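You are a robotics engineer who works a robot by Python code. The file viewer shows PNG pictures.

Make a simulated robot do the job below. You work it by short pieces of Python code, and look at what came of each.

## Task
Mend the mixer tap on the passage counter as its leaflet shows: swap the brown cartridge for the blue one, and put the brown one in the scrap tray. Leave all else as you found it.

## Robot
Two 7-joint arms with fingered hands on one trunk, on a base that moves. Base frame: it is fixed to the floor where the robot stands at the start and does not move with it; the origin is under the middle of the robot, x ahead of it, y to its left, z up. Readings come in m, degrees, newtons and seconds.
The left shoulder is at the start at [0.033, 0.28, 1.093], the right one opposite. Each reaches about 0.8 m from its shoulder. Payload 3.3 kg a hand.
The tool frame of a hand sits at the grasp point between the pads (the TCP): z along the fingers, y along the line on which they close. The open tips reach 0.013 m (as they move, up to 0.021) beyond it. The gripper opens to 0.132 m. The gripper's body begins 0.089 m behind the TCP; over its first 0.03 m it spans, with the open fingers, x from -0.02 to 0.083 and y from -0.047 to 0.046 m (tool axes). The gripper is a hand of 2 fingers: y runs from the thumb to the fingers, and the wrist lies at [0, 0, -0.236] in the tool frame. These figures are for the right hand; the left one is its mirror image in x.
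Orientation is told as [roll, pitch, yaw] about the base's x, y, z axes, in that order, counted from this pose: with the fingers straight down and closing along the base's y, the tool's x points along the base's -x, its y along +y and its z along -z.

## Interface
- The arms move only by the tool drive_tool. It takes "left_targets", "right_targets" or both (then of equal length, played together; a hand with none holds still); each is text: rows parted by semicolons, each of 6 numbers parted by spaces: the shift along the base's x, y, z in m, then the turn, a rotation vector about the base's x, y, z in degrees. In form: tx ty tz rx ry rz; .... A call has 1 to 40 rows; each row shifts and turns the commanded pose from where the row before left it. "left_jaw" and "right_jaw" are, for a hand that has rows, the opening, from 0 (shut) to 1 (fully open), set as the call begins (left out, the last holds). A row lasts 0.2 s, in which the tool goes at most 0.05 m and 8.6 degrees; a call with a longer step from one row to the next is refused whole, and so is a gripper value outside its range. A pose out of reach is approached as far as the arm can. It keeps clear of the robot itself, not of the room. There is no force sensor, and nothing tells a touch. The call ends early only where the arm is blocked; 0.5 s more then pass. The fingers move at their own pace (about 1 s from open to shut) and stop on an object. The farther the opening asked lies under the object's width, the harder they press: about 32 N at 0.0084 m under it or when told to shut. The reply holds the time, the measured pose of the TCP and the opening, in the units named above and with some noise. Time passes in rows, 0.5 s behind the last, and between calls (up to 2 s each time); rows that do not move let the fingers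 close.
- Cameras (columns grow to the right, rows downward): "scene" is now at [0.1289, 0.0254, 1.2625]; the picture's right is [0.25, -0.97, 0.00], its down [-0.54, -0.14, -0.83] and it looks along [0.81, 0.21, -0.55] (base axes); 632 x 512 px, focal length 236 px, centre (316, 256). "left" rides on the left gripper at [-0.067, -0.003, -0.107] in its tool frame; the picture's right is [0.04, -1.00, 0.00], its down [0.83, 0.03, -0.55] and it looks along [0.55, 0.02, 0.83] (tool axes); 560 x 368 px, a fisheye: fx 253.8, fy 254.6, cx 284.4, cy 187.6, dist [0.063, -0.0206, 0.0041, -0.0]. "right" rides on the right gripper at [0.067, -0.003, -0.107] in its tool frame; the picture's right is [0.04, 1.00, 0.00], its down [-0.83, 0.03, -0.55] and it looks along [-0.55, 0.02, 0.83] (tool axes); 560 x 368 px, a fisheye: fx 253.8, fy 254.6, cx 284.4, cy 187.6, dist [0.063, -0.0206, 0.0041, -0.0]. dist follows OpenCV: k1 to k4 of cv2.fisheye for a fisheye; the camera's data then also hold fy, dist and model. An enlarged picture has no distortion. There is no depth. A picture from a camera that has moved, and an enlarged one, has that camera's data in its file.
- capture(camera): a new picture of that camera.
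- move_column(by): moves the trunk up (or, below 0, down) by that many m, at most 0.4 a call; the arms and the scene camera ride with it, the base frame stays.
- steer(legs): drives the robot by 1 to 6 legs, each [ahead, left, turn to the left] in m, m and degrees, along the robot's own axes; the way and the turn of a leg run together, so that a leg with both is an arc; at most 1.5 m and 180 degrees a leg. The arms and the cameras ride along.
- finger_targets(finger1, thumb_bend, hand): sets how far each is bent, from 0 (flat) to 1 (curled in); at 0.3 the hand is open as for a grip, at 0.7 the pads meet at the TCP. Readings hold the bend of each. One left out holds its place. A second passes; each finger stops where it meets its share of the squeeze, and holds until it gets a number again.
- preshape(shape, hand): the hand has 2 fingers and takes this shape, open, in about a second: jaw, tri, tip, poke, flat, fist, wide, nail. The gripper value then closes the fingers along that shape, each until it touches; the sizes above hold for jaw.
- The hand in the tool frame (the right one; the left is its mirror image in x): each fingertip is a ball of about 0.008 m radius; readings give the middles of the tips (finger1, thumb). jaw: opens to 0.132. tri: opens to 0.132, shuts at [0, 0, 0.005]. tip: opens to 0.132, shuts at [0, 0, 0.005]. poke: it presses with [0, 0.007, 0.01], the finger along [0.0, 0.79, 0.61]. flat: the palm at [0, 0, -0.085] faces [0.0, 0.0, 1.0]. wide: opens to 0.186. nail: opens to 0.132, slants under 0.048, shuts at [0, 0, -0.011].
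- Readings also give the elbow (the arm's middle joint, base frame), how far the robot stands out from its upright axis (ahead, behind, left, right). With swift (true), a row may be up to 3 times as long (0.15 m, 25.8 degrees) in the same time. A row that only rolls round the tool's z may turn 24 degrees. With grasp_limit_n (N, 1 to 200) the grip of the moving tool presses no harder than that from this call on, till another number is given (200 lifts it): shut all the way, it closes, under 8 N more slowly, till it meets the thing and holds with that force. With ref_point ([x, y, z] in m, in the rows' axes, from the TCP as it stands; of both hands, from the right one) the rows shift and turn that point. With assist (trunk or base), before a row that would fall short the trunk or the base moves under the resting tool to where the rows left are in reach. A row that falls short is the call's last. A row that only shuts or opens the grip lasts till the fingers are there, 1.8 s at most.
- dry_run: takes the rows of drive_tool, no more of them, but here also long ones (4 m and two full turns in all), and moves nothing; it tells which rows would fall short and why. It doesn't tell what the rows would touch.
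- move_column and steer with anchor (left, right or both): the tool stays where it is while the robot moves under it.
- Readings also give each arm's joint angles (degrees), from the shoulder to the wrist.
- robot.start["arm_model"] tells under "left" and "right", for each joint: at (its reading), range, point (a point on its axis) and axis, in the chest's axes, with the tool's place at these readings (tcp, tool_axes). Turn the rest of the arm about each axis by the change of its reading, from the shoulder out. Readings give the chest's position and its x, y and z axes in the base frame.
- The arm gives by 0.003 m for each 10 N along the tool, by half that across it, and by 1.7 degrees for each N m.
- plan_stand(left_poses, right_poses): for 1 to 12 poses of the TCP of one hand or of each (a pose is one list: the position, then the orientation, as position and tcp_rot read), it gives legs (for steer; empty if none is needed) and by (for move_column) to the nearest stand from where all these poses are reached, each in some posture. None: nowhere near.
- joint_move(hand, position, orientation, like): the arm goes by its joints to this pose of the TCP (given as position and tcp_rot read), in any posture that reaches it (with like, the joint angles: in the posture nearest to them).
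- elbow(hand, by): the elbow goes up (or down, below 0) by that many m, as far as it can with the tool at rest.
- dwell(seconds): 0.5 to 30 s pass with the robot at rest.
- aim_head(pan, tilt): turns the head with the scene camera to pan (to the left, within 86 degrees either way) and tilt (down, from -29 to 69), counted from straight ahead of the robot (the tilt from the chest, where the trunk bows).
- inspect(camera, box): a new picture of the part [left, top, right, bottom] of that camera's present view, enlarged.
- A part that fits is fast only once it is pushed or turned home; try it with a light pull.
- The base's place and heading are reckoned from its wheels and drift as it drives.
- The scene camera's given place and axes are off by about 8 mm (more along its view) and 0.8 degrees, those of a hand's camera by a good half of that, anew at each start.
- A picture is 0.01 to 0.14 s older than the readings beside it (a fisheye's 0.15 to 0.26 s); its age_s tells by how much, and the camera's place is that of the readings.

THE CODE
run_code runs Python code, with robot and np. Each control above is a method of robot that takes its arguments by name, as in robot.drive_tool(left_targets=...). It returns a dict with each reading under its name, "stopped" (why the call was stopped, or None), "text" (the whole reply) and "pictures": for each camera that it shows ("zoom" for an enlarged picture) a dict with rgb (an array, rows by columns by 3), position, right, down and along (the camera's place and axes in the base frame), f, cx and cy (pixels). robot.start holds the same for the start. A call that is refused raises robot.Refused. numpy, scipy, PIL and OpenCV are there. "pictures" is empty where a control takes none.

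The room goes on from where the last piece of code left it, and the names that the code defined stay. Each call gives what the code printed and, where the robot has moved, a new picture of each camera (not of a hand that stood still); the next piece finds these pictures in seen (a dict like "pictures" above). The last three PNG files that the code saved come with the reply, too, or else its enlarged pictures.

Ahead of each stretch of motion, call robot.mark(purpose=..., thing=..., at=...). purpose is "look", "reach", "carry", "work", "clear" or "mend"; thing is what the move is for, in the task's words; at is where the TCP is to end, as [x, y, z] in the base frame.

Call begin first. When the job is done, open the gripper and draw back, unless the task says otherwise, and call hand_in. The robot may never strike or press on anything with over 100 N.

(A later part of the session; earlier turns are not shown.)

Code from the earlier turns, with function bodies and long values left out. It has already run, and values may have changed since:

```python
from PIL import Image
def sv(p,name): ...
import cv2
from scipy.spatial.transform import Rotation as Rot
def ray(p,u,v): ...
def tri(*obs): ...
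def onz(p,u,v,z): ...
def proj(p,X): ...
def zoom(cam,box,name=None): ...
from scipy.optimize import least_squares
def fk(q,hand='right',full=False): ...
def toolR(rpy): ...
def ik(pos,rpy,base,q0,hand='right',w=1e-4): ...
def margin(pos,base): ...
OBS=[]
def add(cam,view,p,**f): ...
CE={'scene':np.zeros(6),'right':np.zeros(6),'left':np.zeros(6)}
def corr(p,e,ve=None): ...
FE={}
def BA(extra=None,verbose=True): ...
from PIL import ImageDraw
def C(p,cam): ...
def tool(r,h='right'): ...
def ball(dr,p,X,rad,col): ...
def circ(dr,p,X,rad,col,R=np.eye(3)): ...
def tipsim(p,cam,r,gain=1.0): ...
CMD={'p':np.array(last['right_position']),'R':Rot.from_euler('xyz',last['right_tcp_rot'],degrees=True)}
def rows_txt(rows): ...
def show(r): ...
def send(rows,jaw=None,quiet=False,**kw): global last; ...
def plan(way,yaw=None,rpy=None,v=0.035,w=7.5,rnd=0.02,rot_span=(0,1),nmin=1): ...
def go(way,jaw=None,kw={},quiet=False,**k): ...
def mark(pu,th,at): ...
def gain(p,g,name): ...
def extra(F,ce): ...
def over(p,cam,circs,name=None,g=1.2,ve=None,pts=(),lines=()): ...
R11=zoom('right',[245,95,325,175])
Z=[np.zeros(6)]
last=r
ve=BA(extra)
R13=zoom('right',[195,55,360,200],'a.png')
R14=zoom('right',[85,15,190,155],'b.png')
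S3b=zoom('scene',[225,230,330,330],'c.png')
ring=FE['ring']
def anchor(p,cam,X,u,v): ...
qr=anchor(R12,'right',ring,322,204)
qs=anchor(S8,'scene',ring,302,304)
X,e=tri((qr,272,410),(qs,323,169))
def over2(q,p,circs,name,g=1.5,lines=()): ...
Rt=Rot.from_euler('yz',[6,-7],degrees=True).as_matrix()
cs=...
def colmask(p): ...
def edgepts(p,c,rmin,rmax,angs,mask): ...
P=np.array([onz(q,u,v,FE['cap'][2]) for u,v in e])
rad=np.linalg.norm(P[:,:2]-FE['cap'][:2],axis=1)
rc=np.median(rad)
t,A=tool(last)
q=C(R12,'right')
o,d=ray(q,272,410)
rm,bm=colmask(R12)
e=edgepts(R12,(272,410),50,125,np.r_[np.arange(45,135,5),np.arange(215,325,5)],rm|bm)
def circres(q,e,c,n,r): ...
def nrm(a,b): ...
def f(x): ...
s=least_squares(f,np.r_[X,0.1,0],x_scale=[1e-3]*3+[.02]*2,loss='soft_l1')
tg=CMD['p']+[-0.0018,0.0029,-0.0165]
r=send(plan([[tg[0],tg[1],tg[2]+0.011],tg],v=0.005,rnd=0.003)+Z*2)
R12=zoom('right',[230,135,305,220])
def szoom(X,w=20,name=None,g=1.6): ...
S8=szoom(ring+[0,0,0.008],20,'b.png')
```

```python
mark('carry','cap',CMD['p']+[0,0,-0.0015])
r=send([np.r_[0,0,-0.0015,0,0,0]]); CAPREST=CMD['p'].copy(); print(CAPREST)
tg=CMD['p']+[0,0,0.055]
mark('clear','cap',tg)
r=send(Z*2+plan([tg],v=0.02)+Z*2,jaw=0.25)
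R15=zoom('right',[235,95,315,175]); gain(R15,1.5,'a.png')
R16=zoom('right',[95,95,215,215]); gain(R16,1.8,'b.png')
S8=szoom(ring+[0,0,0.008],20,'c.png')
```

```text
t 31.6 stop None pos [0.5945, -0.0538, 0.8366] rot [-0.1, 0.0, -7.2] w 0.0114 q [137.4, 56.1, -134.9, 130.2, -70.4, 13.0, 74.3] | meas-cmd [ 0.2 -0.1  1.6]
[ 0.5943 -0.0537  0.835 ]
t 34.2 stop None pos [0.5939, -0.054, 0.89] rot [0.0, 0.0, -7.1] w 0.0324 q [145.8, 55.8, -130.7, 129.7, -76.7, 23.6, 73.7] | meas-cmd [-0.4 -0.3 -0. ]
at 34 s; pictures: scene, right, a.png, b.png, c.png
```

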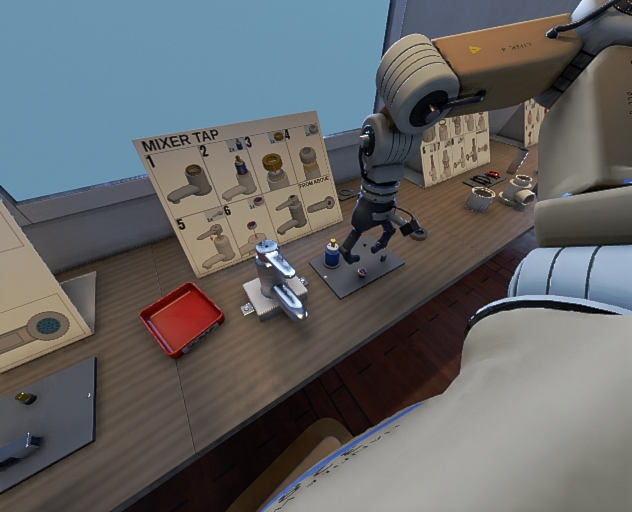

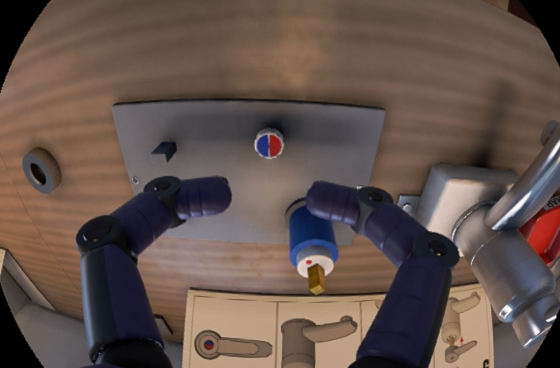

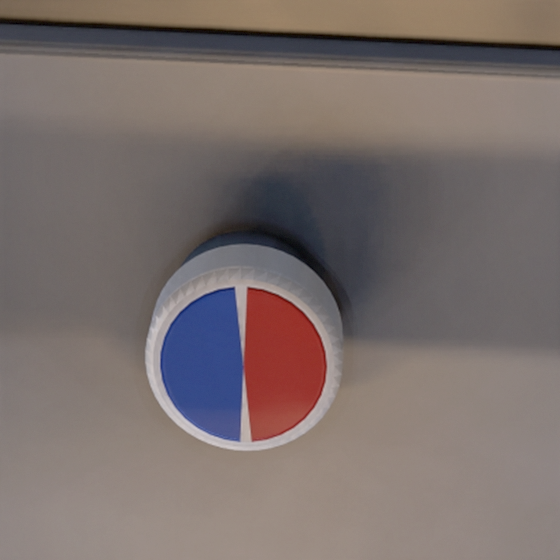

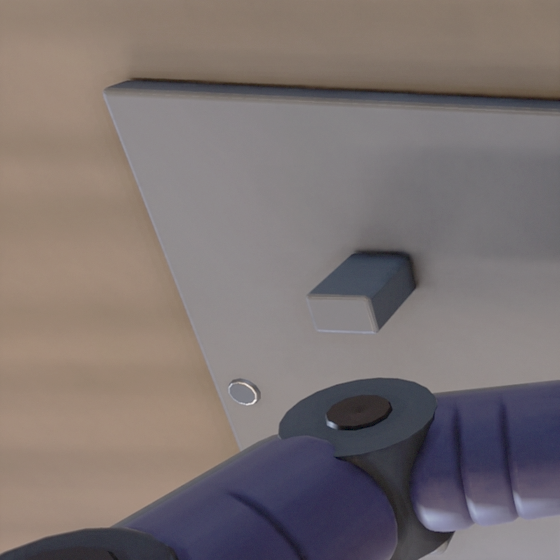

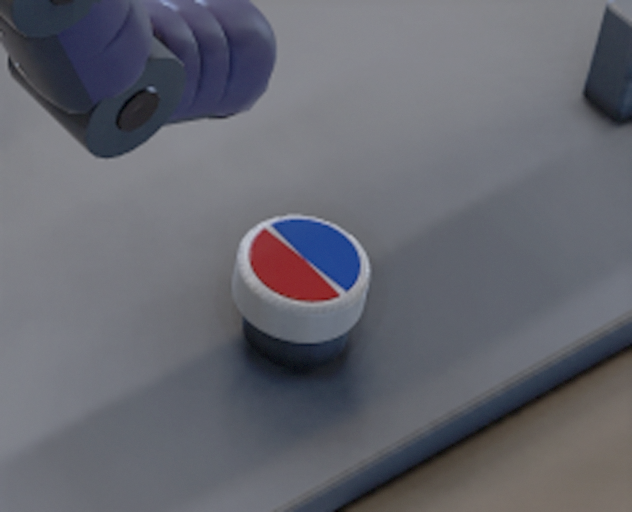

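```python
R17=zoom('right',[275,225,355,305]); gain(R17,1.4,'a.png')
R18=zoom('right',[440,180,560,350]); gain(R18,1.4,'b.png')
R19=zoom('right',[340,95,440,235]); gain(R19,1.4,'c.png')
for p in (R16,R17,R19):
    q=C(p,'right'); print({k:proj(q,FE[k]).round(1) for k in ('tsR','screwL','screwR','sq','red','blue','stem','cNL','cNR')})
```

```text
{'tsR': array([1248.1,  492. ]), 'screwL': array([1067.5,  423.9]), 'screwR': array([249.1, 393.7]), 'sq': array([348.9, 316.5]), 'red': array([889.9, 675.7]), 'blue': array([937.8, 720.8]), 'stem': array([926.9, 781. ]), 'cNL': array([1172.4,  139. ]), 'cNR': array([112.2,  93.2])}
{'tsR': array([ 896.3, -100.4]), 'screwL': array([ 563.7, -226. ]), 'screwR': array([-944.8, -281.7]), 'sq': array([-760.8, -423.9]), 'red': array([236.3, 238.1]), 'blue': array([324.5, 321.1]), 'stem': array([304.4, 432.2]), 'cNL': array([ 756.9, -751.1]), 'cNR': array([-1197.1,  -835.5])}
{'tsR': array([325.3, 448.6]), 'screwL': array([140.1, 378.7]), 'screwR': array([-699.7,  347.7]), 'sq': array([-597.3,  268.5]), 'red': array([-42.1, 637.1]), 'blue': array([  7. , 683.3]), 'stem': array([ -4.3, 745.1]), 'cNL': array([247.7,  86.3]), 'cNR': array([-840.2,   39.3])}
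at 34 s; pictures: a.png, b.png, c.png
```

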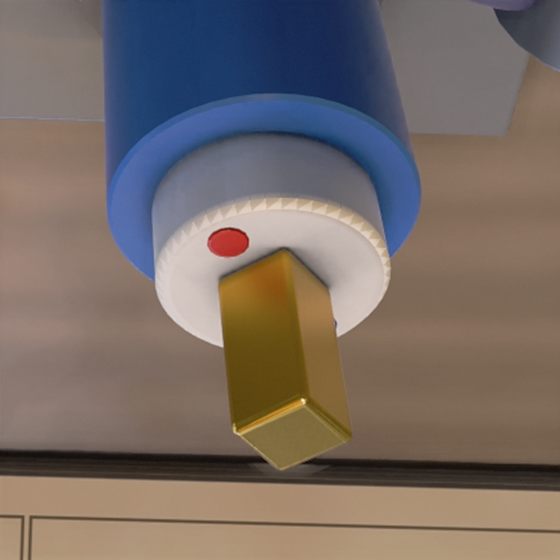

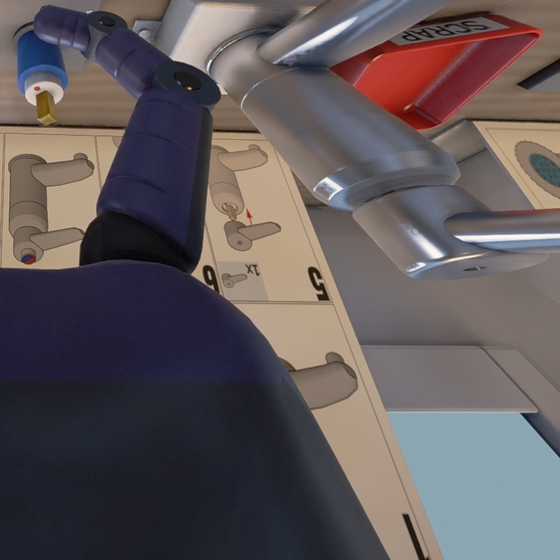

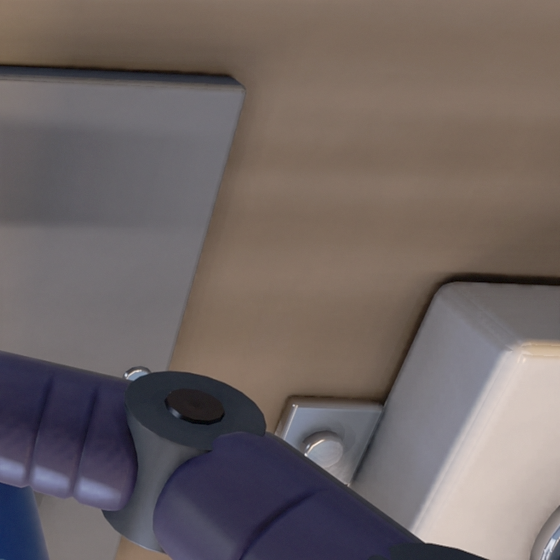

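```python
add('right','r5',R16,sq=(343,313),screwR=(243,392),cNR=(105,92))
add('right','r5',R17,red=(228,242),stem=(292,434),cFL=(507,134))
add('right','r5',R19,cNL=(244,88),tsR=(323,449))
add('right','r5',R18,hole=(474,269))
add('right','r6',R13,tsL=(482,229),tsR=(76,209),hole=(259,423))
add('right','r6',R14,ring=(175,211),screwL=(444,353),red=(247,457),blue=(297,498),stem=(234,497),cNL=(416,132),cFL=(497,516))
add('scene','s6',S3b,hole=(265,86),tsL=(160,404),tsR=(446,264),screwL=(565,243),red=(620,89),blue=(583,81))
import inspect as _i
VS=np.r_[[.0008]*3,[np.radians(.1)]*3]
def BA(extra=None,verbose=True):
    names=sorted({o[3] for o in OBS}); views=sorted({o[1] for o in OBS}); cams=['scene','right']
    X0=[]
    for n in names:
        if n in FE: X0.append(FE[n]); continue
        ob=[(C(o[2],o[0]),o[4],o[5]) for o in OBS if o[3]==n]
        X0.append(tri(*ob)[0] if len(ob)>1 else onz(*ob[0],0.85))
    nv=len(views)
    def unpack(x):
        return {c:x[6*i:6*i+6] for i,c in enumerate(cams)},x[12:15],{v:x[15+6*i:21+6*i] for i,v in enumerate(views)},{n:x[15+6*nv+3*i:18+6*nv+3*i] for i,n in enumerate(names)}
    def f(x,show=False):
        ce,od,ve,F=unpack(x); res=[]; cache={}
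        Ro=Rot.from_euler('z',od[2]).as_matrix()
        for cam,view,p,n,u,v in OBS:
            if id(p) not in cache: cache[id(p)]=corr(p,ce[cam],ve[view])
            q=cache[id(p)]; X=F[n]
            if view in('s0','r0'): X=Ro@X+[od[0],od[1],0]
            e=(proj(q,X)-[u,v]); sg=max(1.2,p['f']/1100)
            if show and np.abs(e).max()>2.5*sg: print('  out',view,n,e.round(1))
            res+=list(e/sg)
        res+=list(ce['scene']/np.r_[.005,.005,.008,[np.radians(.5)]*3])+list(ce['right']/np.r_[.004,.004,.005,[np.radians(.3)]*3])
        res+=list(od/[.01,.01,np.radians(1)])
        for v in views: res+=list(ve[v]/(VS if v[0]=='r' else VS*0.5))
        zs=np.array([F[k][2] for k in('cNL','cNR','cFR','cFL')]); res+=list((zs-zs.mean())/.0003)
        res+=[(F['screwL'][2]-F['screwR'][2])/.0002,(F['tsL'][2]-F['tsR'][2])/.0002,(F['red'][2]-F['blue'][2])/.0002]
        res+=list((F['hole'][:2]-F['cap'][:2])/.0002)+list((F['hole'][:2]-(F['tsL']+F['tsR'])[:2]/2)/.0004)
        if extra: res+=list(extra(F,ce))
        return np.array(res)
    x0=np.r_[CE['scene'],CE['right'],np.zeros(3+6*nv),np.ravel(X0)]
    s=least_squares(f,x0,x_scale=0.001,loss='soft_l1',f_scale=2.0,max_nfev=25)
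    ce,od,ve,F=unpack(s.x); CE.update(ce); FE.update(F)
    Cv=np.linalg.inv(s.jac.T@s.jac); sd=np.sqrt(np.diag(Cv)); sce,_,_,sF=unpack(sd)
    if verbose:
        f(s.x,True); print('cost',s.cost,len(s.fun),'odo',od)
        for c in cams: print(c,(ce[c][:3]*1000).round(1),np.degrees(ce[c][3:]).round(2),'+-',(sce[c][:3]*1000).round(1),np.degrees(sce[c][3:]).round(2))
        for n in names: print(n,F[n],(sF[n]*1000).round(1))
        for k,v in ve.items(): print(k,(v[:3]*1000).round(1),np.degrees(v[3:]).round(2))
    return ve
ve=BA(extra)
def rect(q,uv,z):
    P=np.array([onz(q,u,v,z) for u,v in uv]); 
    for i in range(4):
        d=P[(i+1)%4]-P[i]; print('   side %.1f mm at %.1f'%(1000*np.linalg.norm(d),np.degrees(np.arctan2(d[1],d[0]))))
    print('   centre',P.mean(0))
rect(corr(R17,CE['right'],ve['r5']),[(302,399),(352,437),(281,471),(233,430)],FE['stem'][2])
rect(corr(R16,CE['right'],ve['r5']),[(307,294),(371,294),(378,333),(316,331)],FE['sq'][2])
d=FE['red']-FE['blue']; print('blue->red',np.degrees(np.arctan2(d[1],d[0])))
for a,b in(('tsL','tsR'),('cNL','cNR'),('screwL','screwR')):
    d=FE[a]-FE[b]; print(a,np.degrees(np.arctan2(d[1],d[0])),np.linalg.norm(d))
```

```text
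cost 32.045802530842806 346 odo [-0.0026 -0.0007  0.0012]
scene [-2.3  2.5 -4.7] [ 0.89  0.04 -0.11] +- [1.5 1.3 1.5] [0.13 0.17 0.13]
right [ 7.  -0.8  2.3] [ 0.03  0.07 -0.28] +- [0.8 0.8 1.2] [0.1  0.11 0.14]
blue [ 0.6759 -0.0266  0.8851] [1.1 1.  1.3]
cFL [0.7082 0.0088 0.8292] [1.1 0.9 1.4]
cFR [ 0.6836 -0.1894  0.829 ] [1.4 1.4 1.4]
cNL [0.5805 0.0249 0.8288] [1.  0.9 1.4]
cNR [ 0.5556 -0.1725  0.829 ] [1.3 1.4 1.4]
cap [0.6785 0.124  0.9743] [0.9 0.7 1.1]
hole [0.6785 0.124  0.9672] [0.9 0.8 1.2]
nailF4 [0.6765 0.1456 0.9998] [0.9 0.7 1.1]
peg [ 0.6591 -0.1407  0.84  ] [1.3 1.3 1.4]
red [ 0.6616 -0.0358  0.8851] [1.1 1.  1.2]
ring [ 0.5947 -0.0571  0.8377] [1.1 1.1 1.4]
screwL [0.6438 0.0103 0.8304] [1.  0.9 1.4]
screwR [ 0.62   -0.1745  0.8304] [1.3 1.4 1.4]
sq [ 0.594  -0.1324  0.8503] [1.2 1.2 1.4]
stem [ 0.6687 -0.0312  0.9027] [1.  1.  1.2]
tipF4 [0.6807 0.1487 1.0077] [0.8 0.7 0.8]
tipT4 [0.6756 0.1022 1.007 ] [0.8 0.8 0.8]
tsL [0.6868 0.1907 0.8277] [1.  0.8 1.4]
tsR [0.6698 0.0575 0.8277] [1.  0.9 1.4]
r0 [-0.4 -0.2  0.5] [-0.01  0.01 -0.03]
r1 [-0.5 -0.4 -0.1] [-0.04  0.04 -0.04]
r2 [-0.1  0.3 -0.3] [0.01 0.04 0.  ]
r3 [0.  0.2 0.1] [ 0.01 -0.02  0.01]
r4 [ 0.3  0.4 -0.3] [ 0.05 -0.01 -0.03]
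r5 [ 0.2  0.7 -0.3] [-0.04  0.01  0.1 ]
r6 [ 0.6 -0.9  0.3] [-0.01 -0.08  0.02]
s0 [0.1 0.1 0.1] [ 0.01 -0.03  0.01]
s1 [-0.1 -0.   0. ] [-0.    0.01 -0.01]
s2 [0.1 0.  0. ] [ 0.   -0.01  0.01]
s3 [-0.1 -0.  -0.1] [ 0.    0.01 -0.  ]
s4 [ 0.   0.1 -0.1] [0.01 0.   0.01]
s6 [-0. -0.  0.] [-0.01  0.   -0.01]
   side 8.0 mm at 37.0
   side 8.6 mm at -53.7
   side 8.4 mm at -147.3
   side 7.9 mm at 123.3
   centre [ 0.6688 -0.0313  0.9027]
   side 11.8 mm at 85.4
   side 8.1 mm at -11.0
   side 11.6 mm at -96.7
   side 7.7 mm at 170.0
   centre [ 0.5938 -0.1322  0.8503]
blue->red -147.25542971298202
tsL 82.72755095796367 0.13426747728560876
cNL 82.81184403517672 0.19898154936412057
screwL 82.68516124599225 0.18630192401326495
at 34 s; pictures: none, as the robot has not moved
```

```python
TAP=FE['hole'][:2].copy()
R20=zoom('right',[480,235,560,345]); 
def T(z,r): return (TAP[0],TAP[1],z,r)
cs=[T(0.9672,0.019),T(0.9445,0.019),T(0.940,0.021),T(0.934,0.027),T(0.91,0.027),T(0.876,0.027)]
over(R20,'right',cs,'a.png',ve=ve['r5'],g=1.4)
S10=szoom(np.r_[TAP,0.93],32); over(S10,'scene',cs,'b.png',g=1.4); gain(S10,1.4,'c.png')
```

```text
at 34 s; pictures: a.png, b.png, c.png
```

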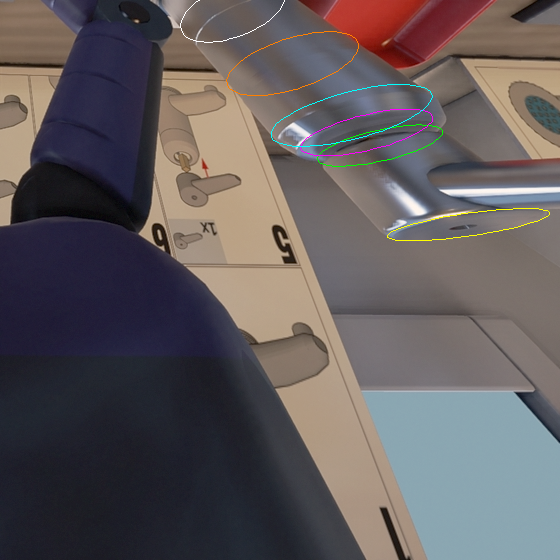

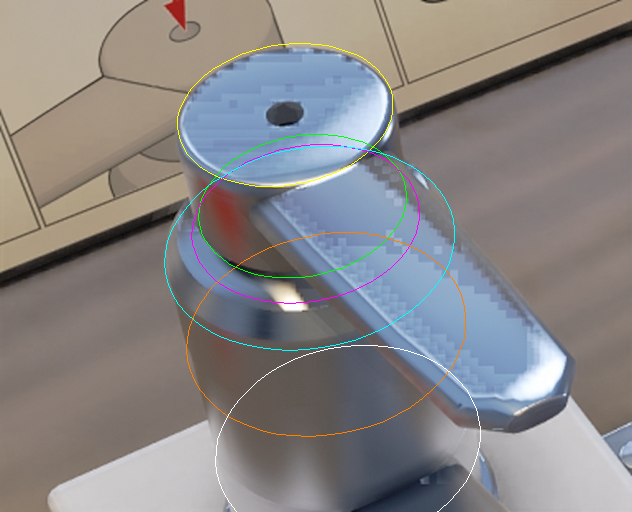

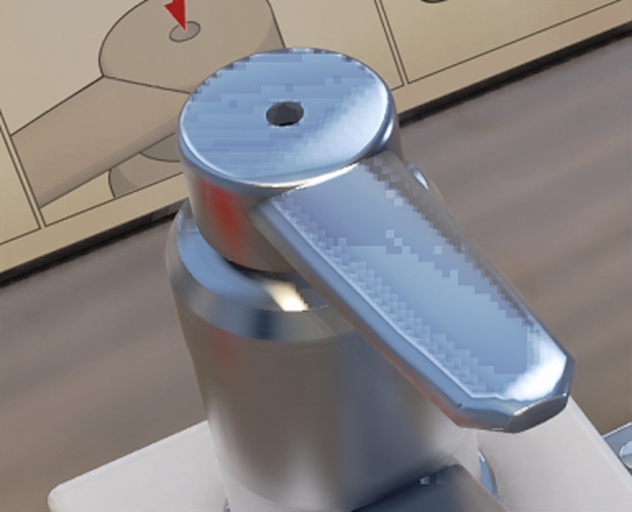

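```python
tg=np.r_[TAP+[0.0002,0.0008],0.9590]
mark('reach','lever',tg)
r=robot.preshape(shape='jaw',hand='right'); last=r
r=send(plan([[0.615,-0.03,0.985],[tg[0],tg[1],1.015],tg],v=0.035,rnd=0.035)+Z*2,jaw=0.42); print(r['right_fingertips'],r['right_bend'])
R12=zoom('right',[190,110,350,260]); tipsim(R12,'right',last,1.5).save('a.png')
S8=szoom(np.r_[TAP,0.96],40,'b.png')
```

```text
t 38.9 stop None pos [0.6781, 0.1238, 0.9581] rot [-0.1, 0.0, -7.1] w 0.0554 q [138.7, 18.2, -118.1, 101.1, -70.0, 39.3, 86.3] | meas-cmd [-0.6 -1.  -0.9]
[[0.0, 0.0365, 0.005], [0.0003, -0.0357, 0.0037]] [0.53, 0.53]
at 39 s; pictures: scene, right, a.png, b.png
```

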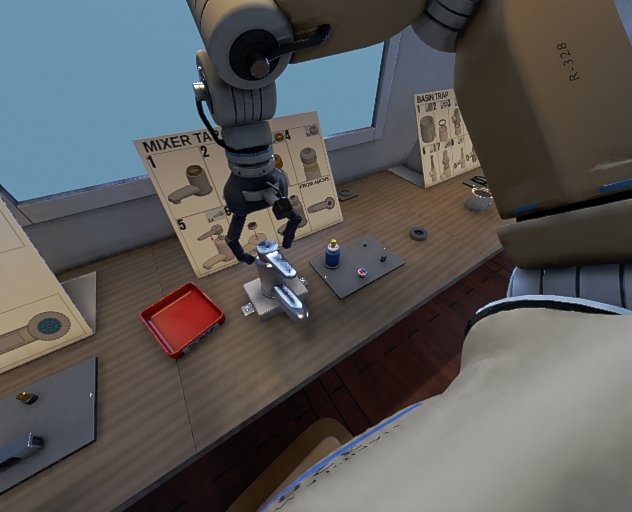

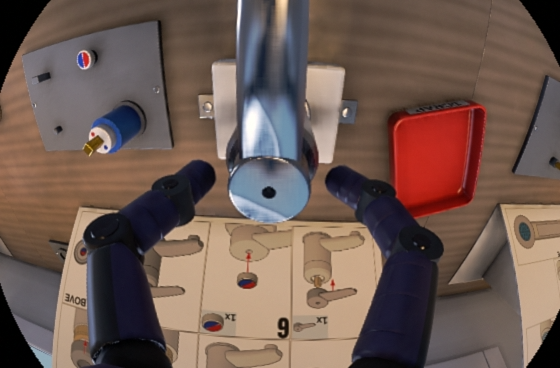

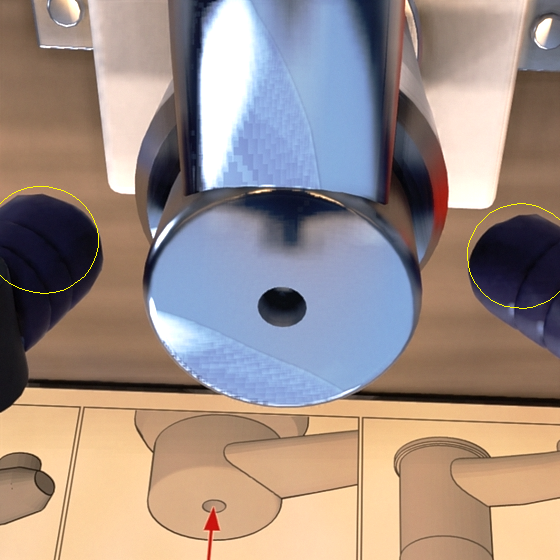

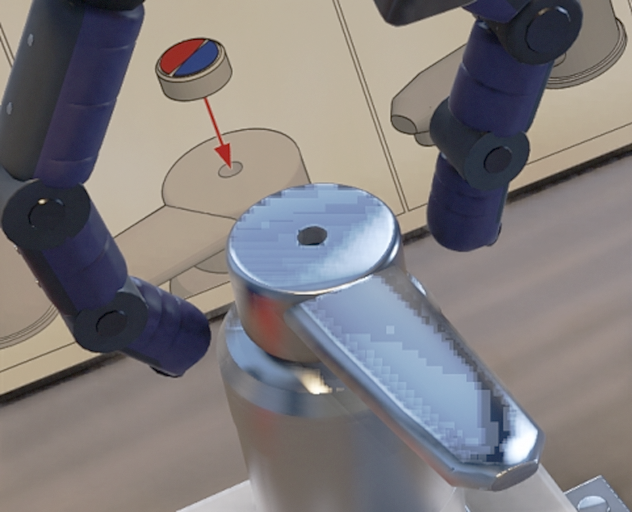

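```python
r=send(Z*4,jaw=0.0,grasp_limit_n=200); print(r['right_fingertips'],r['right_bend'])
LEVGRIP=CMD['p'].copy(); print(LEVGRIP)
LV0=zoom('right',[190,70,350,230]); gain(LV0,1.3,'a.png')
tg=CMD['p']+[0,0,0.036]
mark('work','lever',tg)
r=send(plan([tg],v=0.009)+Z*2); print(r['right_fingertips'],r['right_bend'])
LV1=zoom('right',[190,70,350,230]); gain(LV1,1.3,'b.png')
S8=szoom(np.r_[TAP,0.968],40,'c.png')
```

```text
t 40.6 stop None pos [0.6782, 0.1244, 0.9562] rot [0.0, 0.0, -7.1] w 0.0343 q [138.6, 18.2, -118.1, 101.2, -69.9, 39.1, 86.4] | meas-cmd [-0.5 -0.4 -2.8]
[[0.0, 0.0256, 0.0046], [0.0004, -0.0237, 0.0041]] [0.6, 0.6]
[0.6787 0.1248 0.959 ]
t 42.3 stop None pos [0.6768, 0.1248, 0.9939] rot [0.0, 0.0, -7.1] w 0.0344 q [143.9, 16.2, -119.2, 97.0, -72.1, 45.8, 82.6] | meas-cmd [-1.9 -0.  -1.1]
[[0.0, 0.0256, 0.0046], [-0.0007, -0.0228, 0.0039]] [0.6, 0.6]
at 42 s; pictures: scene, right, a.png, b.png, c.png
```

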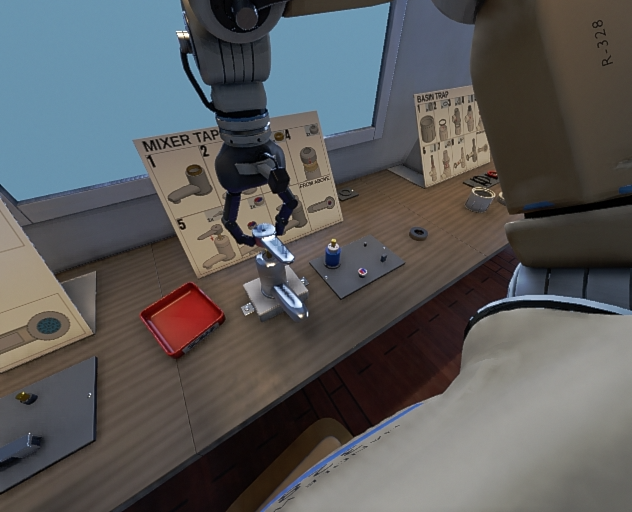

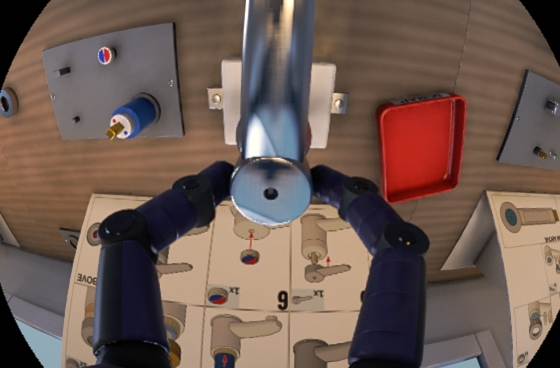

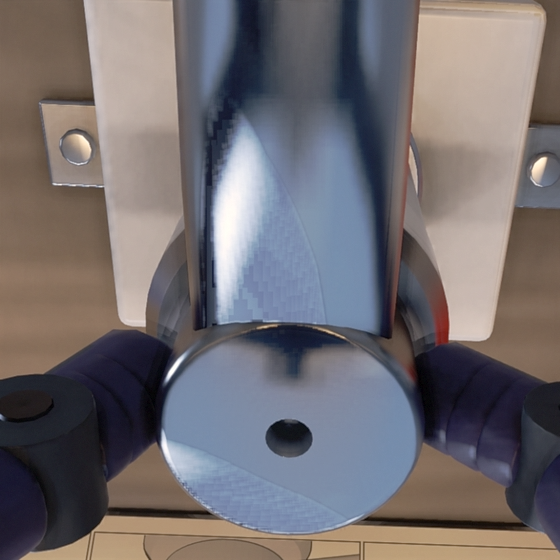

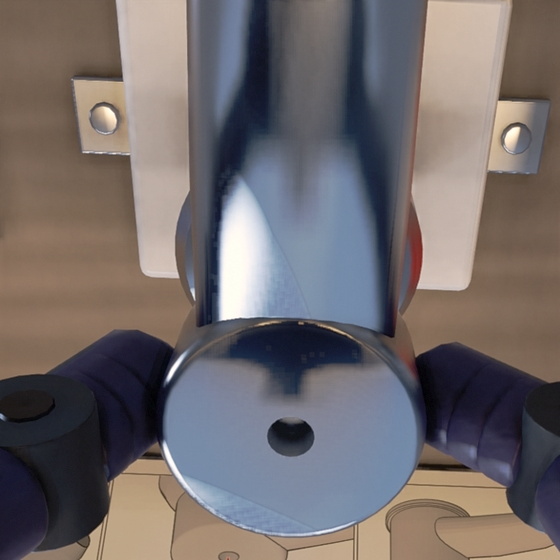

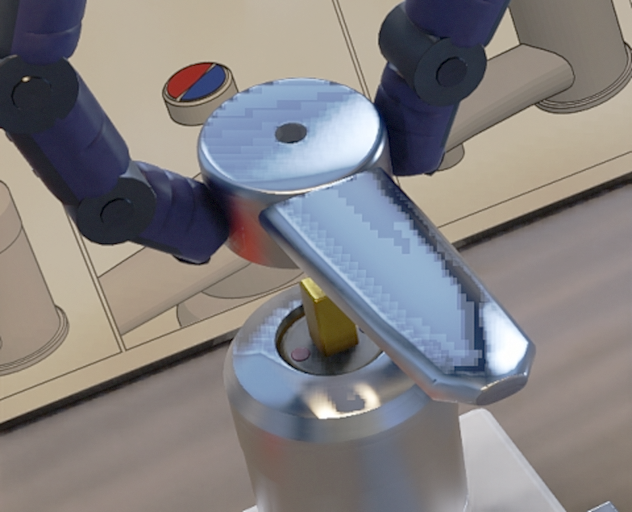

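```python
YAW=-7.27
ex=np.array([np.cos(np.radians(YAW)),np.sin(np.radians(YAW)),0]); ey=np.array([-ex[1],ex[0],0]); ez=np.array([0,0,1.])
def onplane(q,u,v,X,n):
    o,d=ray(q,u,v); return o+d*((X-o)@n)/(d@n)
q=anchor(S10,'scene',FE['hole'],285,113); tip0=onplane(q,537,413,FE['hole'],ey); d0=tip0-FE['hole']; print('tip rel',d0@ex,d0@ey,d0[2],np.degrees(np.arctan2(d0[2],-d0@ex)))
qs=C(S8,'scene'); qr=C(LV1,'right'); H,e=tri((qs,290,132),(qr,290,436)); print('hole now',H,e,H-FE['hole'])
o,d=ray(qs,502,388); L=np.linalg.norm(d0); b=(o-H)@d; s_=-b-np.sqrt(b*b-((o-H)@(o-H)-L*L)); s2=-b+np.sqrt(b*b-((o-H)@(o-H)-L*L))
for s in (s_,s2):
    d1=o+d*s-H; print('tip now',d1@ex,d1@ey,d1[2],np.degrees(np.arctan2(d1[2],-d1@ex)))
d1=onplane(qs,502,388,H+ey*0.0015,ey)-H; print('tip now',d1@ex,d1@ey,d1[2],np.degrees(np.arctan2(d1[2],-d1@ex)))
peg=FE['peg']; print('peg',peg,'block',FE['sq'],(FE['sq']-peg)@ex,(FE['sq']-peg)@ey)
```

```text
tip rel -0.09507020917660172 -9.244432410665213e-18 0.011641461914062012 6.981183172702035
hole now [0.6753 0.1268 1.0063] [0.0001, 0.0001] [-0.0032  0.0028  0.039 ]
tip now -0.09542690475438174 0.0013453120130094583 0.00810951866420595 4.857408854581247
tip now -0.009857109355494375 -0.037011238648233975 -0.08778880291504476 -83.59354343826477
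tip now -0.09577199885615209 0.0015000000000000018 0.008496266639848704 5.069635908355916
peg [ 0.6591 -0.1407  0.84  ] block [ 0.594  -0.1324  0.8503] -0.0655795550362083 2.737140472435024e-05
at 42 s; pictures: none, as the robot has not moved
```

```python
off=np.r_[LEVGRIP[:2]-TAP,0]
tg=np.r_[peg[:2],0.8765]+off
rows=plan([CMD['p']+[0,-0.01,0.006],[0.662,-0.11,0.985],[tg[0],tg[1],0.92],tg],v=0.035,rnd=0.04)
print(len(rows),robot.dry_run(right_targets=rows_txt(rows))['text'])
mark('carry','lever',tg)
r=send(rows+Z*2)
LV2=zoom('right',[190,70,350,230]); gain(LV2,1.5,'a.png')
S8=szoom(peg+[-0.02,0,0.015],34,'b.png')
LV3=zoom('right',[340,20,500,180]); gain(LV3,1.5,'c.png')
for p in (LV2,LV3):
    q=C(p,'right'); print({k:proj(q,FE[k]).round(1) for k in ('screwR','sq','peg','cNR','cNL','screwL')})
```

```text
14 every row is in reach
right fingertips at the last pose, as now bent (base frame): [[0.662, -0.115, 0.871], [0.656, -0.163, 0.872]]
t 46.4 stop None pos [0.6614, -0.1415, 0.8769] rot [0.0, 0.0, -7.1] w 0.0344 q [142.8, 53.8, -143.4, 101.4, -74.4, 23.9, 45.0] | meas-cmd [ 2.1 -1.6  0.4]
{'screwR': array([81.3, 74. ]), 'sq': array([ 302.3, -130.2]), 'peg': array([295.3, 288. ]), 'cNR': array([ -24.1, -449.2]), 'cNL': array([1431.6, -357.3]), 'screwL': array([1121.5,  126.3])}
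{'screwR': array([-277.2,  329.6]), 'sq': array([-135.4,  198.6]), 'peg': array([-139.8,  467. ]), 'cNR': array([-344.8,   -6.1]), 'cNL': array([589.4,  52.9]), 'screwL': array([390.3, 363.2])}
at 46 s; pictures: scene, right, a.png, b.png, c.png
```

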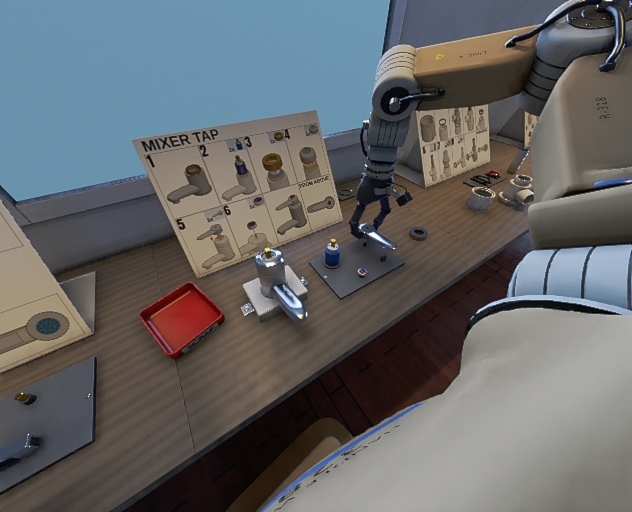

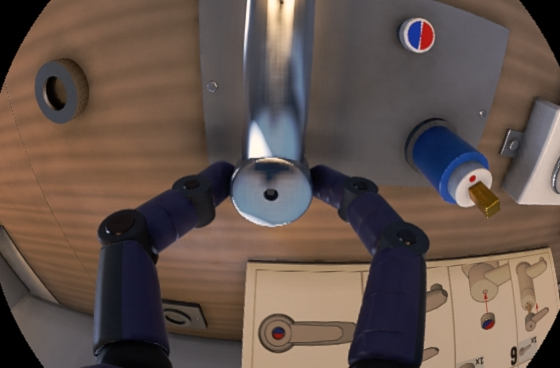

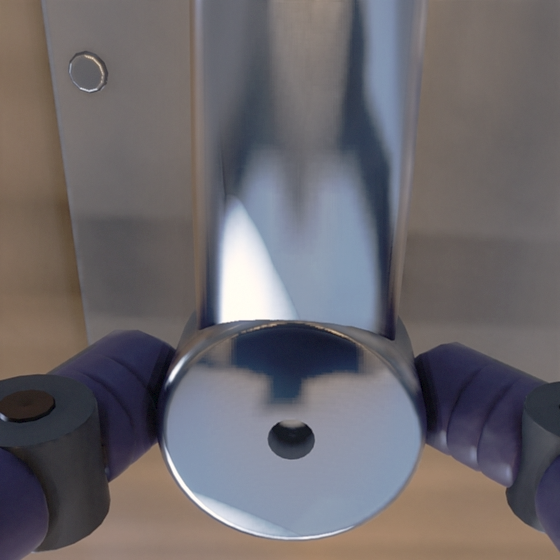

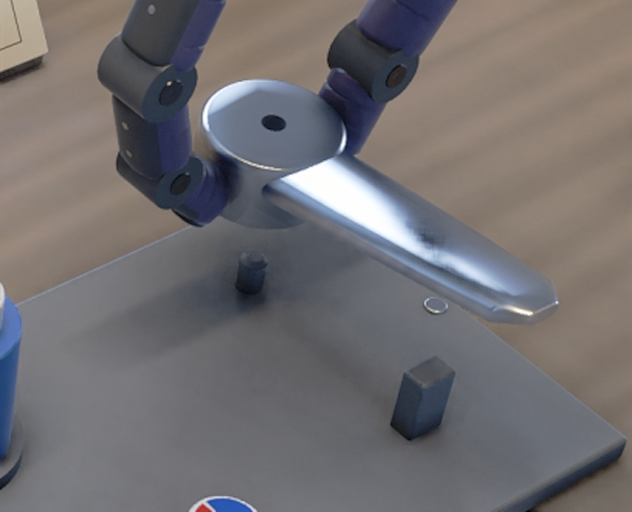

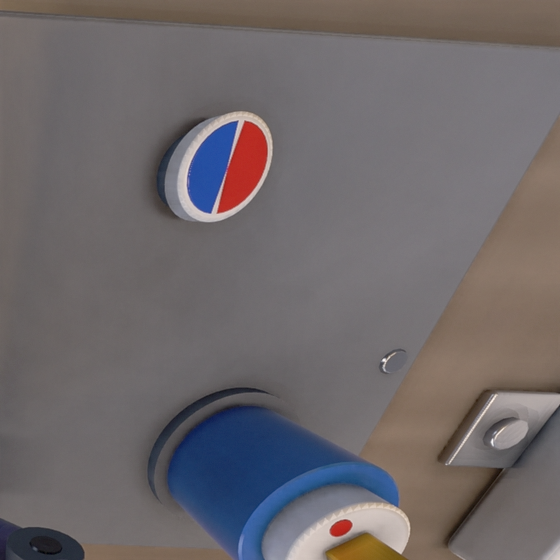

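```python
def resect(cam,items,sp=0.0012,sr=0.1,verbose=True):
    def f(x):
        res=[]
        for p,fs in items:
            q=corr(p,CE[cam],x)
            for k,uv in fs.items(): res+=list((proj(q,FE[k])-uv)/max(1.2,p['f']/1100))
        return np.r_[res,x[:3]/sp,x[3:]/np.radians(sr)]
    s=least_squares(f,np.zeros(6),x_scale=1e-3)
    if verbose: print(cam,'view shift mm',(s.x[:3]*1000).round(1),np.degrees(s.x[3:]).round(2),'res',s.fun[:-6].round(1))
    return s.x
v0=resect('right',[(LV0,dict(tsR=(76,146),tsL=(544,170),hole=(289,438)))])
q0=corr(LV0,CE['right'],v0)
def incam(q,X): return np.array([q['right'],q['down'],q['along']])@(X-q['position'])
Hc=incam(q0,FE['hole']); print('hole in cam',Hc,np.linalg.norm(Hc))
v2=resect('right',[(LV2,dict(screwR=(87,72))),(LV3,dict(screwL=(394,361),tsR=(508,433),red=(341,527)))])
qr=corr(LV2,CE['right'],v2); o,d=ray(qr,291,440); H=o+d*np.linalg.norm(Hc); print('hole by hand cam',H-peg)
vs=resect('scene',[(S8,dict(screwR=(435,305),sq=(429,372),peg=(253,258)))]); qs=corr(S8,CE['scene'],vs)
H2,e=tri((qr,291,440),(qs,273,122)); print('tri',H2-peg,e,proj(qs,H))
d1=onplane(qs,540,315,H2+ey*0.0015,ey)-H2; print('tip now',d1@ex,d1@ey,d1[2],np.degrees(np.arctan2(d1[2],-d1@ex)))
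```

```text
right view shift mm [-0.2  0.4 -0.1] [ 0.05 -0.02  0.03] res [ 0.1  0.6  0.6 -0.2 -0.3 -0.2]
hole in cam [-0.0064  0.0031  0.115 ] 0.11524387928529954
right view shift mm [ 0.3 -1.   0.2] [ 0.    0.01 -0.06] res [-0.  -0.3  0.3  0.  -0.2  0.1 -0.2  0.4]
hole by hand cam [0.0025 0.     0.0472]
scene view shift mm [-0.1 -0.2 -0.2] [ 0.01  0.02 -0.01] res [-0.2  0.  -0.2 -0.8  0.4  0.8]
tri [ 0.0026 -0.      0.0468] [0.0001, 0.0001] [273.3493 121.1561]
tip now -0.09518547292652572 0.0014999999999999762 0.004854225822195413 2.9194151879179153
at 46 s; pictures: none, as the robot has not moved
```

```python
tg=CMD['p']+[-0.0037,0.0003,-0.0355]
mark('carry','lever',tg)
r=send(plan([[tg[0],tg[1],tg[2]+0.022],tg],v=0.008,rnd=0.006)+Z*2)
LV2=zoom('right',[190,70,350,230]); gain(LV2,1.5,'a.png')
S8=szoom(peg+[-0.02,0,0.005],34,'b.png')
```

```text
t 48.1 stop None pos [0.6553, -0.14, 0.8468] rot [-0.2, -0.2, -7.3] w 0.0353 q [137.1, 56.9, -140.2, 103.3, -73.3, 18.4, 46.3] | meas-cmd [-0.3 -0.4  5.8]
at 48 s; pictures: scene, right, a.png, b.png
```

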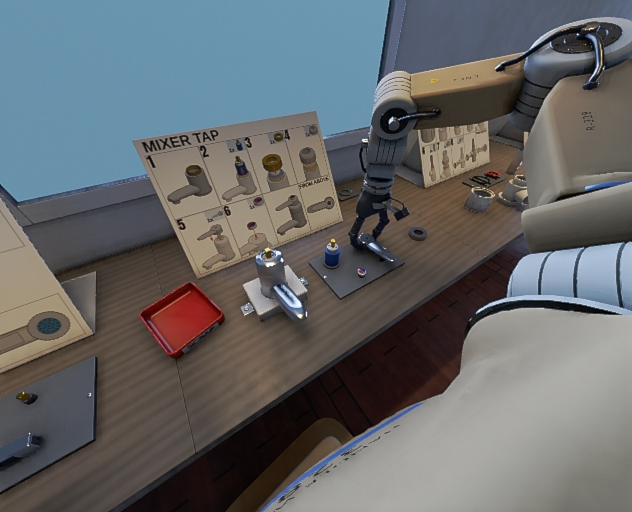

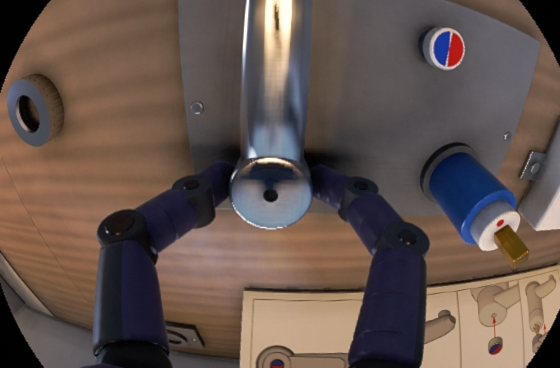

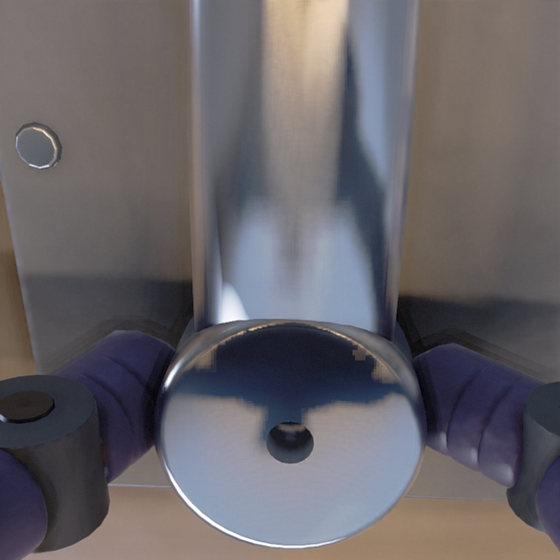

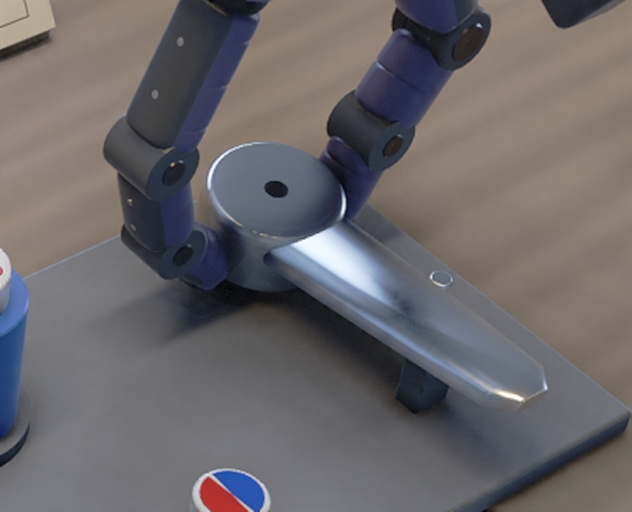

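```python
LV3=zoom('right',[400,20,560,260]); gain(LV3,1.5,'a.png')
S9=szoom(peg+[-0.005,0,0.003],14,'b.png',g=2.2)
S11=szoom(FE['sq']+[-0.005,0,0.003],16,'c.png',g=2.0)
q=C(LV3,'right'); print({k:proj(q,FE[k]).round(1) for k in ('screwL','tsR','red')})
v2=resect('right',[(LV2,dict(screwR=(37,146)))])
qr=corr(LV2,CE['right'],v2)
vs=resect('scene',[(S8,dict(screwR=(441,278)))]); qs=corr(S8,CE['scene'],vs)
H2,e=tri((qr,290,443),(qs,276,189)); print('tri',H2-peg,e)
d1=onplane(qs,530,400,H2+ey*0.000,ey)-H2; print('tip now',d1@ex,d1@ey,d1[2],np.degrees(np.arctan2(d1[2],-d1@ex)))
```

```text
{'screwL': array([345.5, 405.4]), 'tsR': array([396.4, 437.7]), 'red': array([329.5, 499.4])}
right view shift mm [ 0.4 -0.   0.1] [-0.   -0.01  0.  ] res [-0.  0.]
scene view shift mm [-0.1  0.1 -0.1] [ 0.01  0.01 -0.01] res [0.  0.1]
tri [-0.0028  0.0013  0.0189] [0.0003, 0.0003]
tip now -0.09478325243494073 -5.009258936103234e-17 -0.001567613876413021 -0.94752467970423
at 48 s; pictures: a.png, b.png, c.png
```

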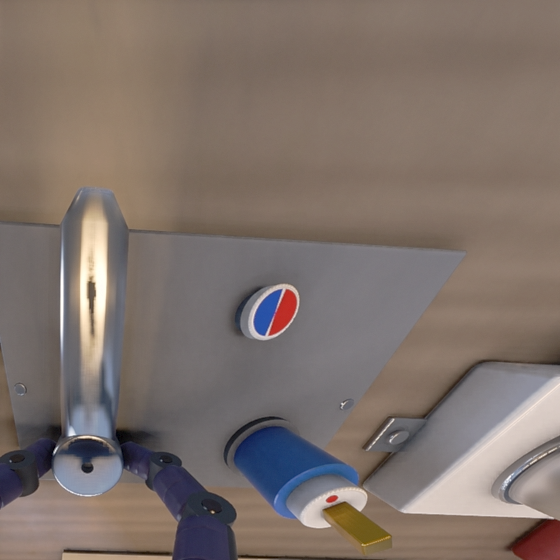

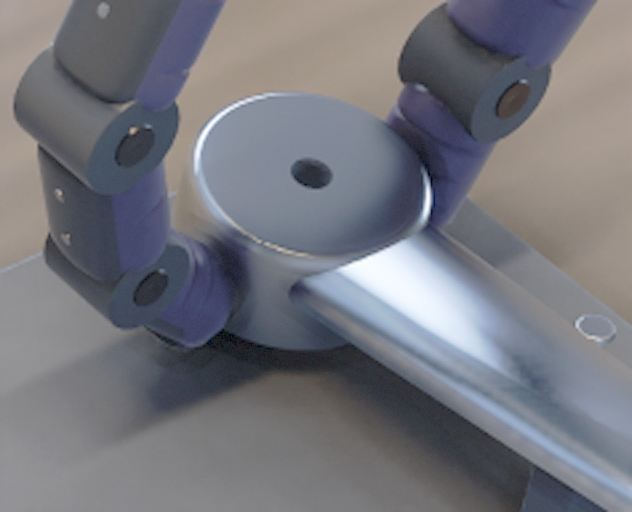

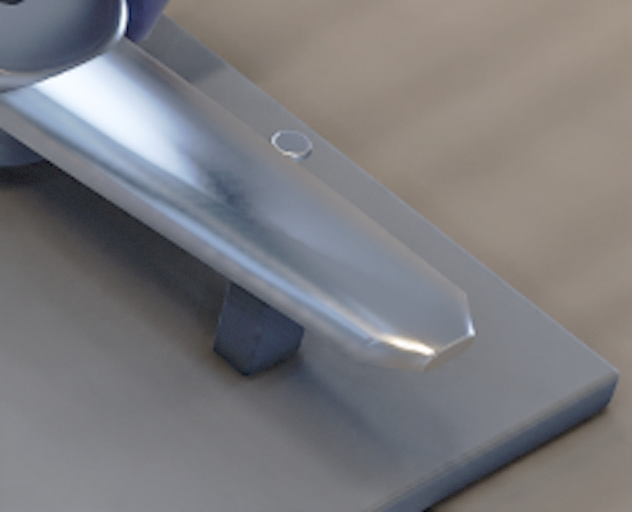

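```python
LV3=zoom('right',[470,115,550,240]); gain(LV3,1.5,'a.png')
q=C(LV3,'right'); print({k:proj(q,FE[k]).round(1) for k in ('screwL','tsR','red')})
qr=corr(LV2,CE['right'],v2); o,d=ray(qr,290,443)
for s in (0.1152,0.114,0.113): print(o+d*s-peg, proj(qs,o+d*s))
n=Rot.from_rotvec(-8*ey,degrees=True).as_matrix()@Rot.from_euler('z',YAW,degrees=True).as_matrix()
H=o+d*0.114
over2(qr,LV2,[(H,0.019,n),(H-n[:,2]*0.0217,0.019,n),(H-n[:,2]*0.0217,0.004,n),(peg,0.0035)],'b.png')
q9=corr(S9,CE['scene'],vs)
over2(q9,S9,[(H,0.019,n),(H-n[:,2]*0.0217,0.019,n),(H-n[:,2]*0.0217,0.004,n),(peg,0.0035)],'c.png',g=2.2)
print('mouth',H-n[:,2]*0.0217-peg)
```

```text
{'screwL': array([209.3, 137.2]), 'tsR': array([384.2, 248.1]), 'red': array([154.4, 459.9])}
[-0.0023  0.0013  0.0187] [274.1096 187.8784]
[-0.003   0.0014  0.0196] [276.2616 186.587 ]
[-0.0036  0.0015  0.0205] [278.061  185.5072]
mouth [ 0.      0.001  -0.0018]
at 48 s; pictures: a.png, b.png, c.png
```

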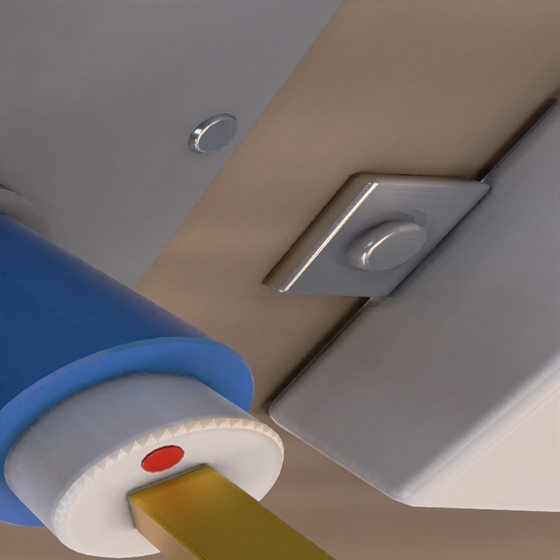

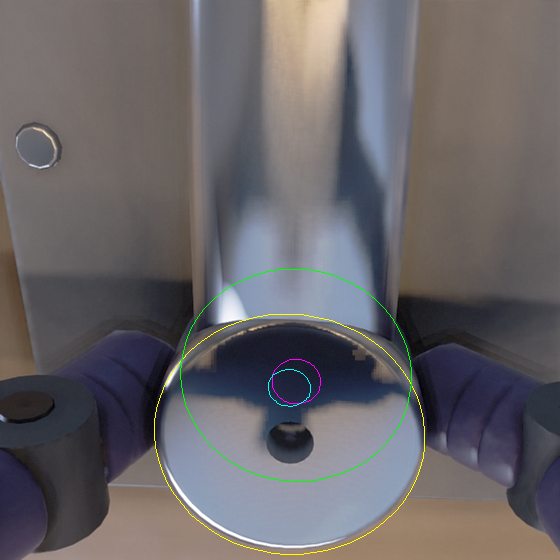

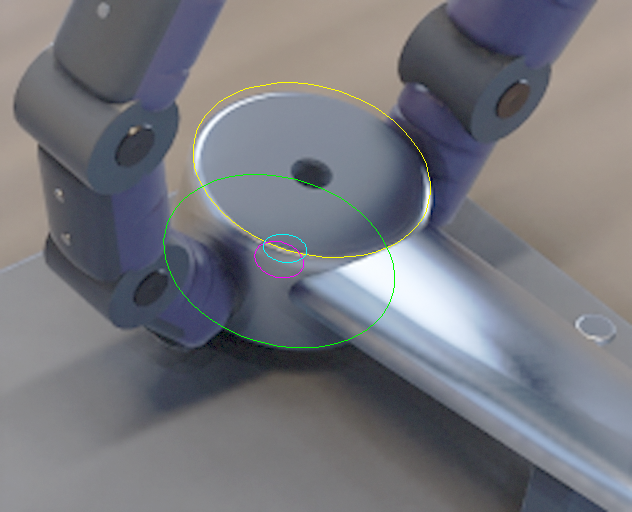

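```python
tg=CMD['p']+[0.0012,-0.0016,0.001]
mark('mend','lever',tg)
r=send([np.r_[0.0004,-0.0006,0.003,0,0,0],np.r_[0.0005,-0.001,0.0005,0,0,0],np.r_[0.0003,0,-0.001,0,0,0],np.r_[0,0,-0.0015,0,0,0]]+Z*2)
LV2=zoom('right',[190,70,350,230]); gain(LV2,1.5,'a.png')
S8=szoom(peg+[-0.02,0,0.005],34,'b.png')
```

```text
t 49.4 stop None pos [0.657, -0.1417, 0.8419] rot [0.0, 0.2, -7.2] w 0.0348 q [136.3, 56.9, -140.3, 102.7, -72.8, 18.4, 45.7] | meas-cmd [ 0.2 -0.5 -0.1]
at 49 s; pictures: scene, right, a.png, b.png
```

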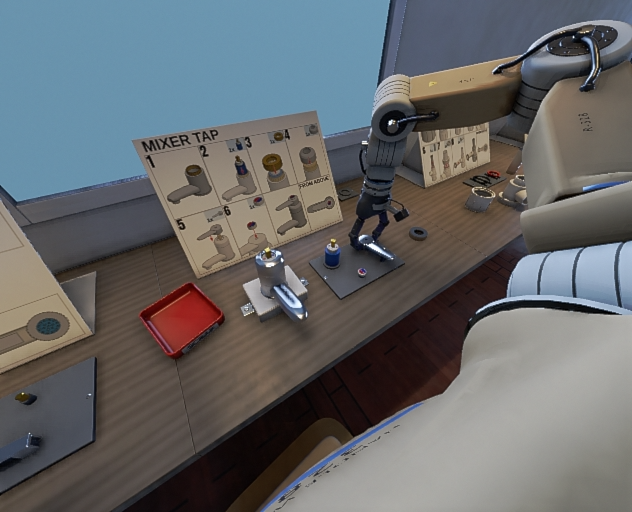

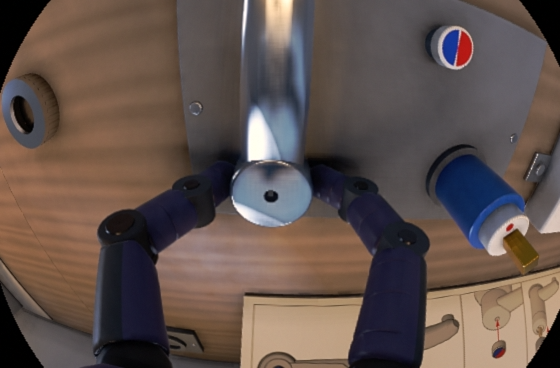

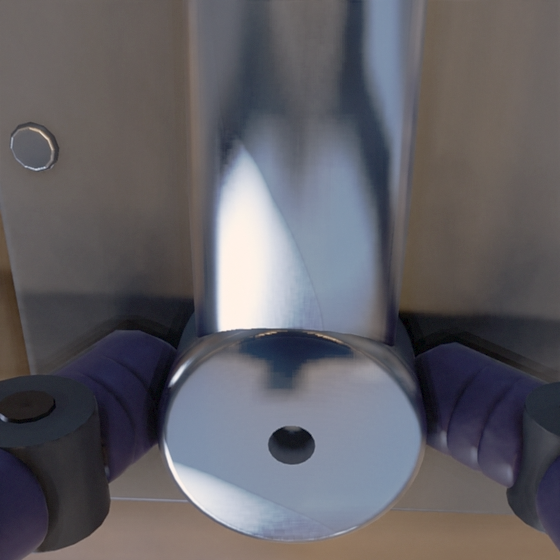

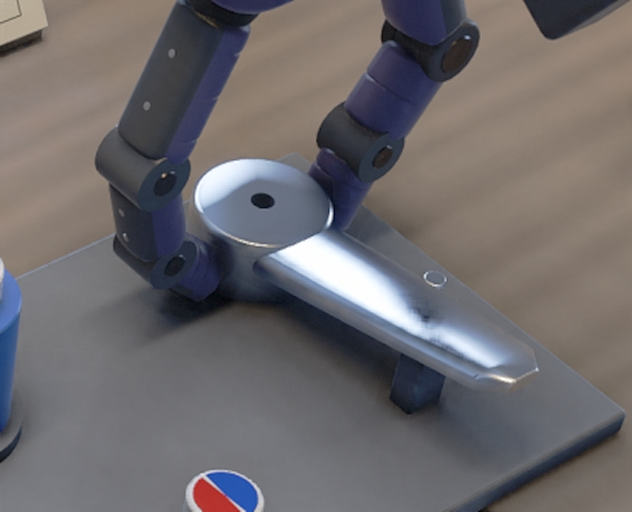

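```python
LEVREST=CMD['p'].copy(); print(LEVREST)
S10=szoom(np.r_[TAP,0.925],27); gain(S10,1.4,'a.png')
cs=[T(0.943,0.0125),T(0.943,0.022),T(0.936,0.0263),T(0.912,0.0263),T(0.876,0.0263)]
over(S10,'scene',cs,'b.png',g=1.4)
Sl=zoom('scene',[195,150,335,260],'c.png')
```

```text
[ 0.6568 -0.1412  0.842 ]
at 49 s; pictures: a.png, b.png, c.png
```

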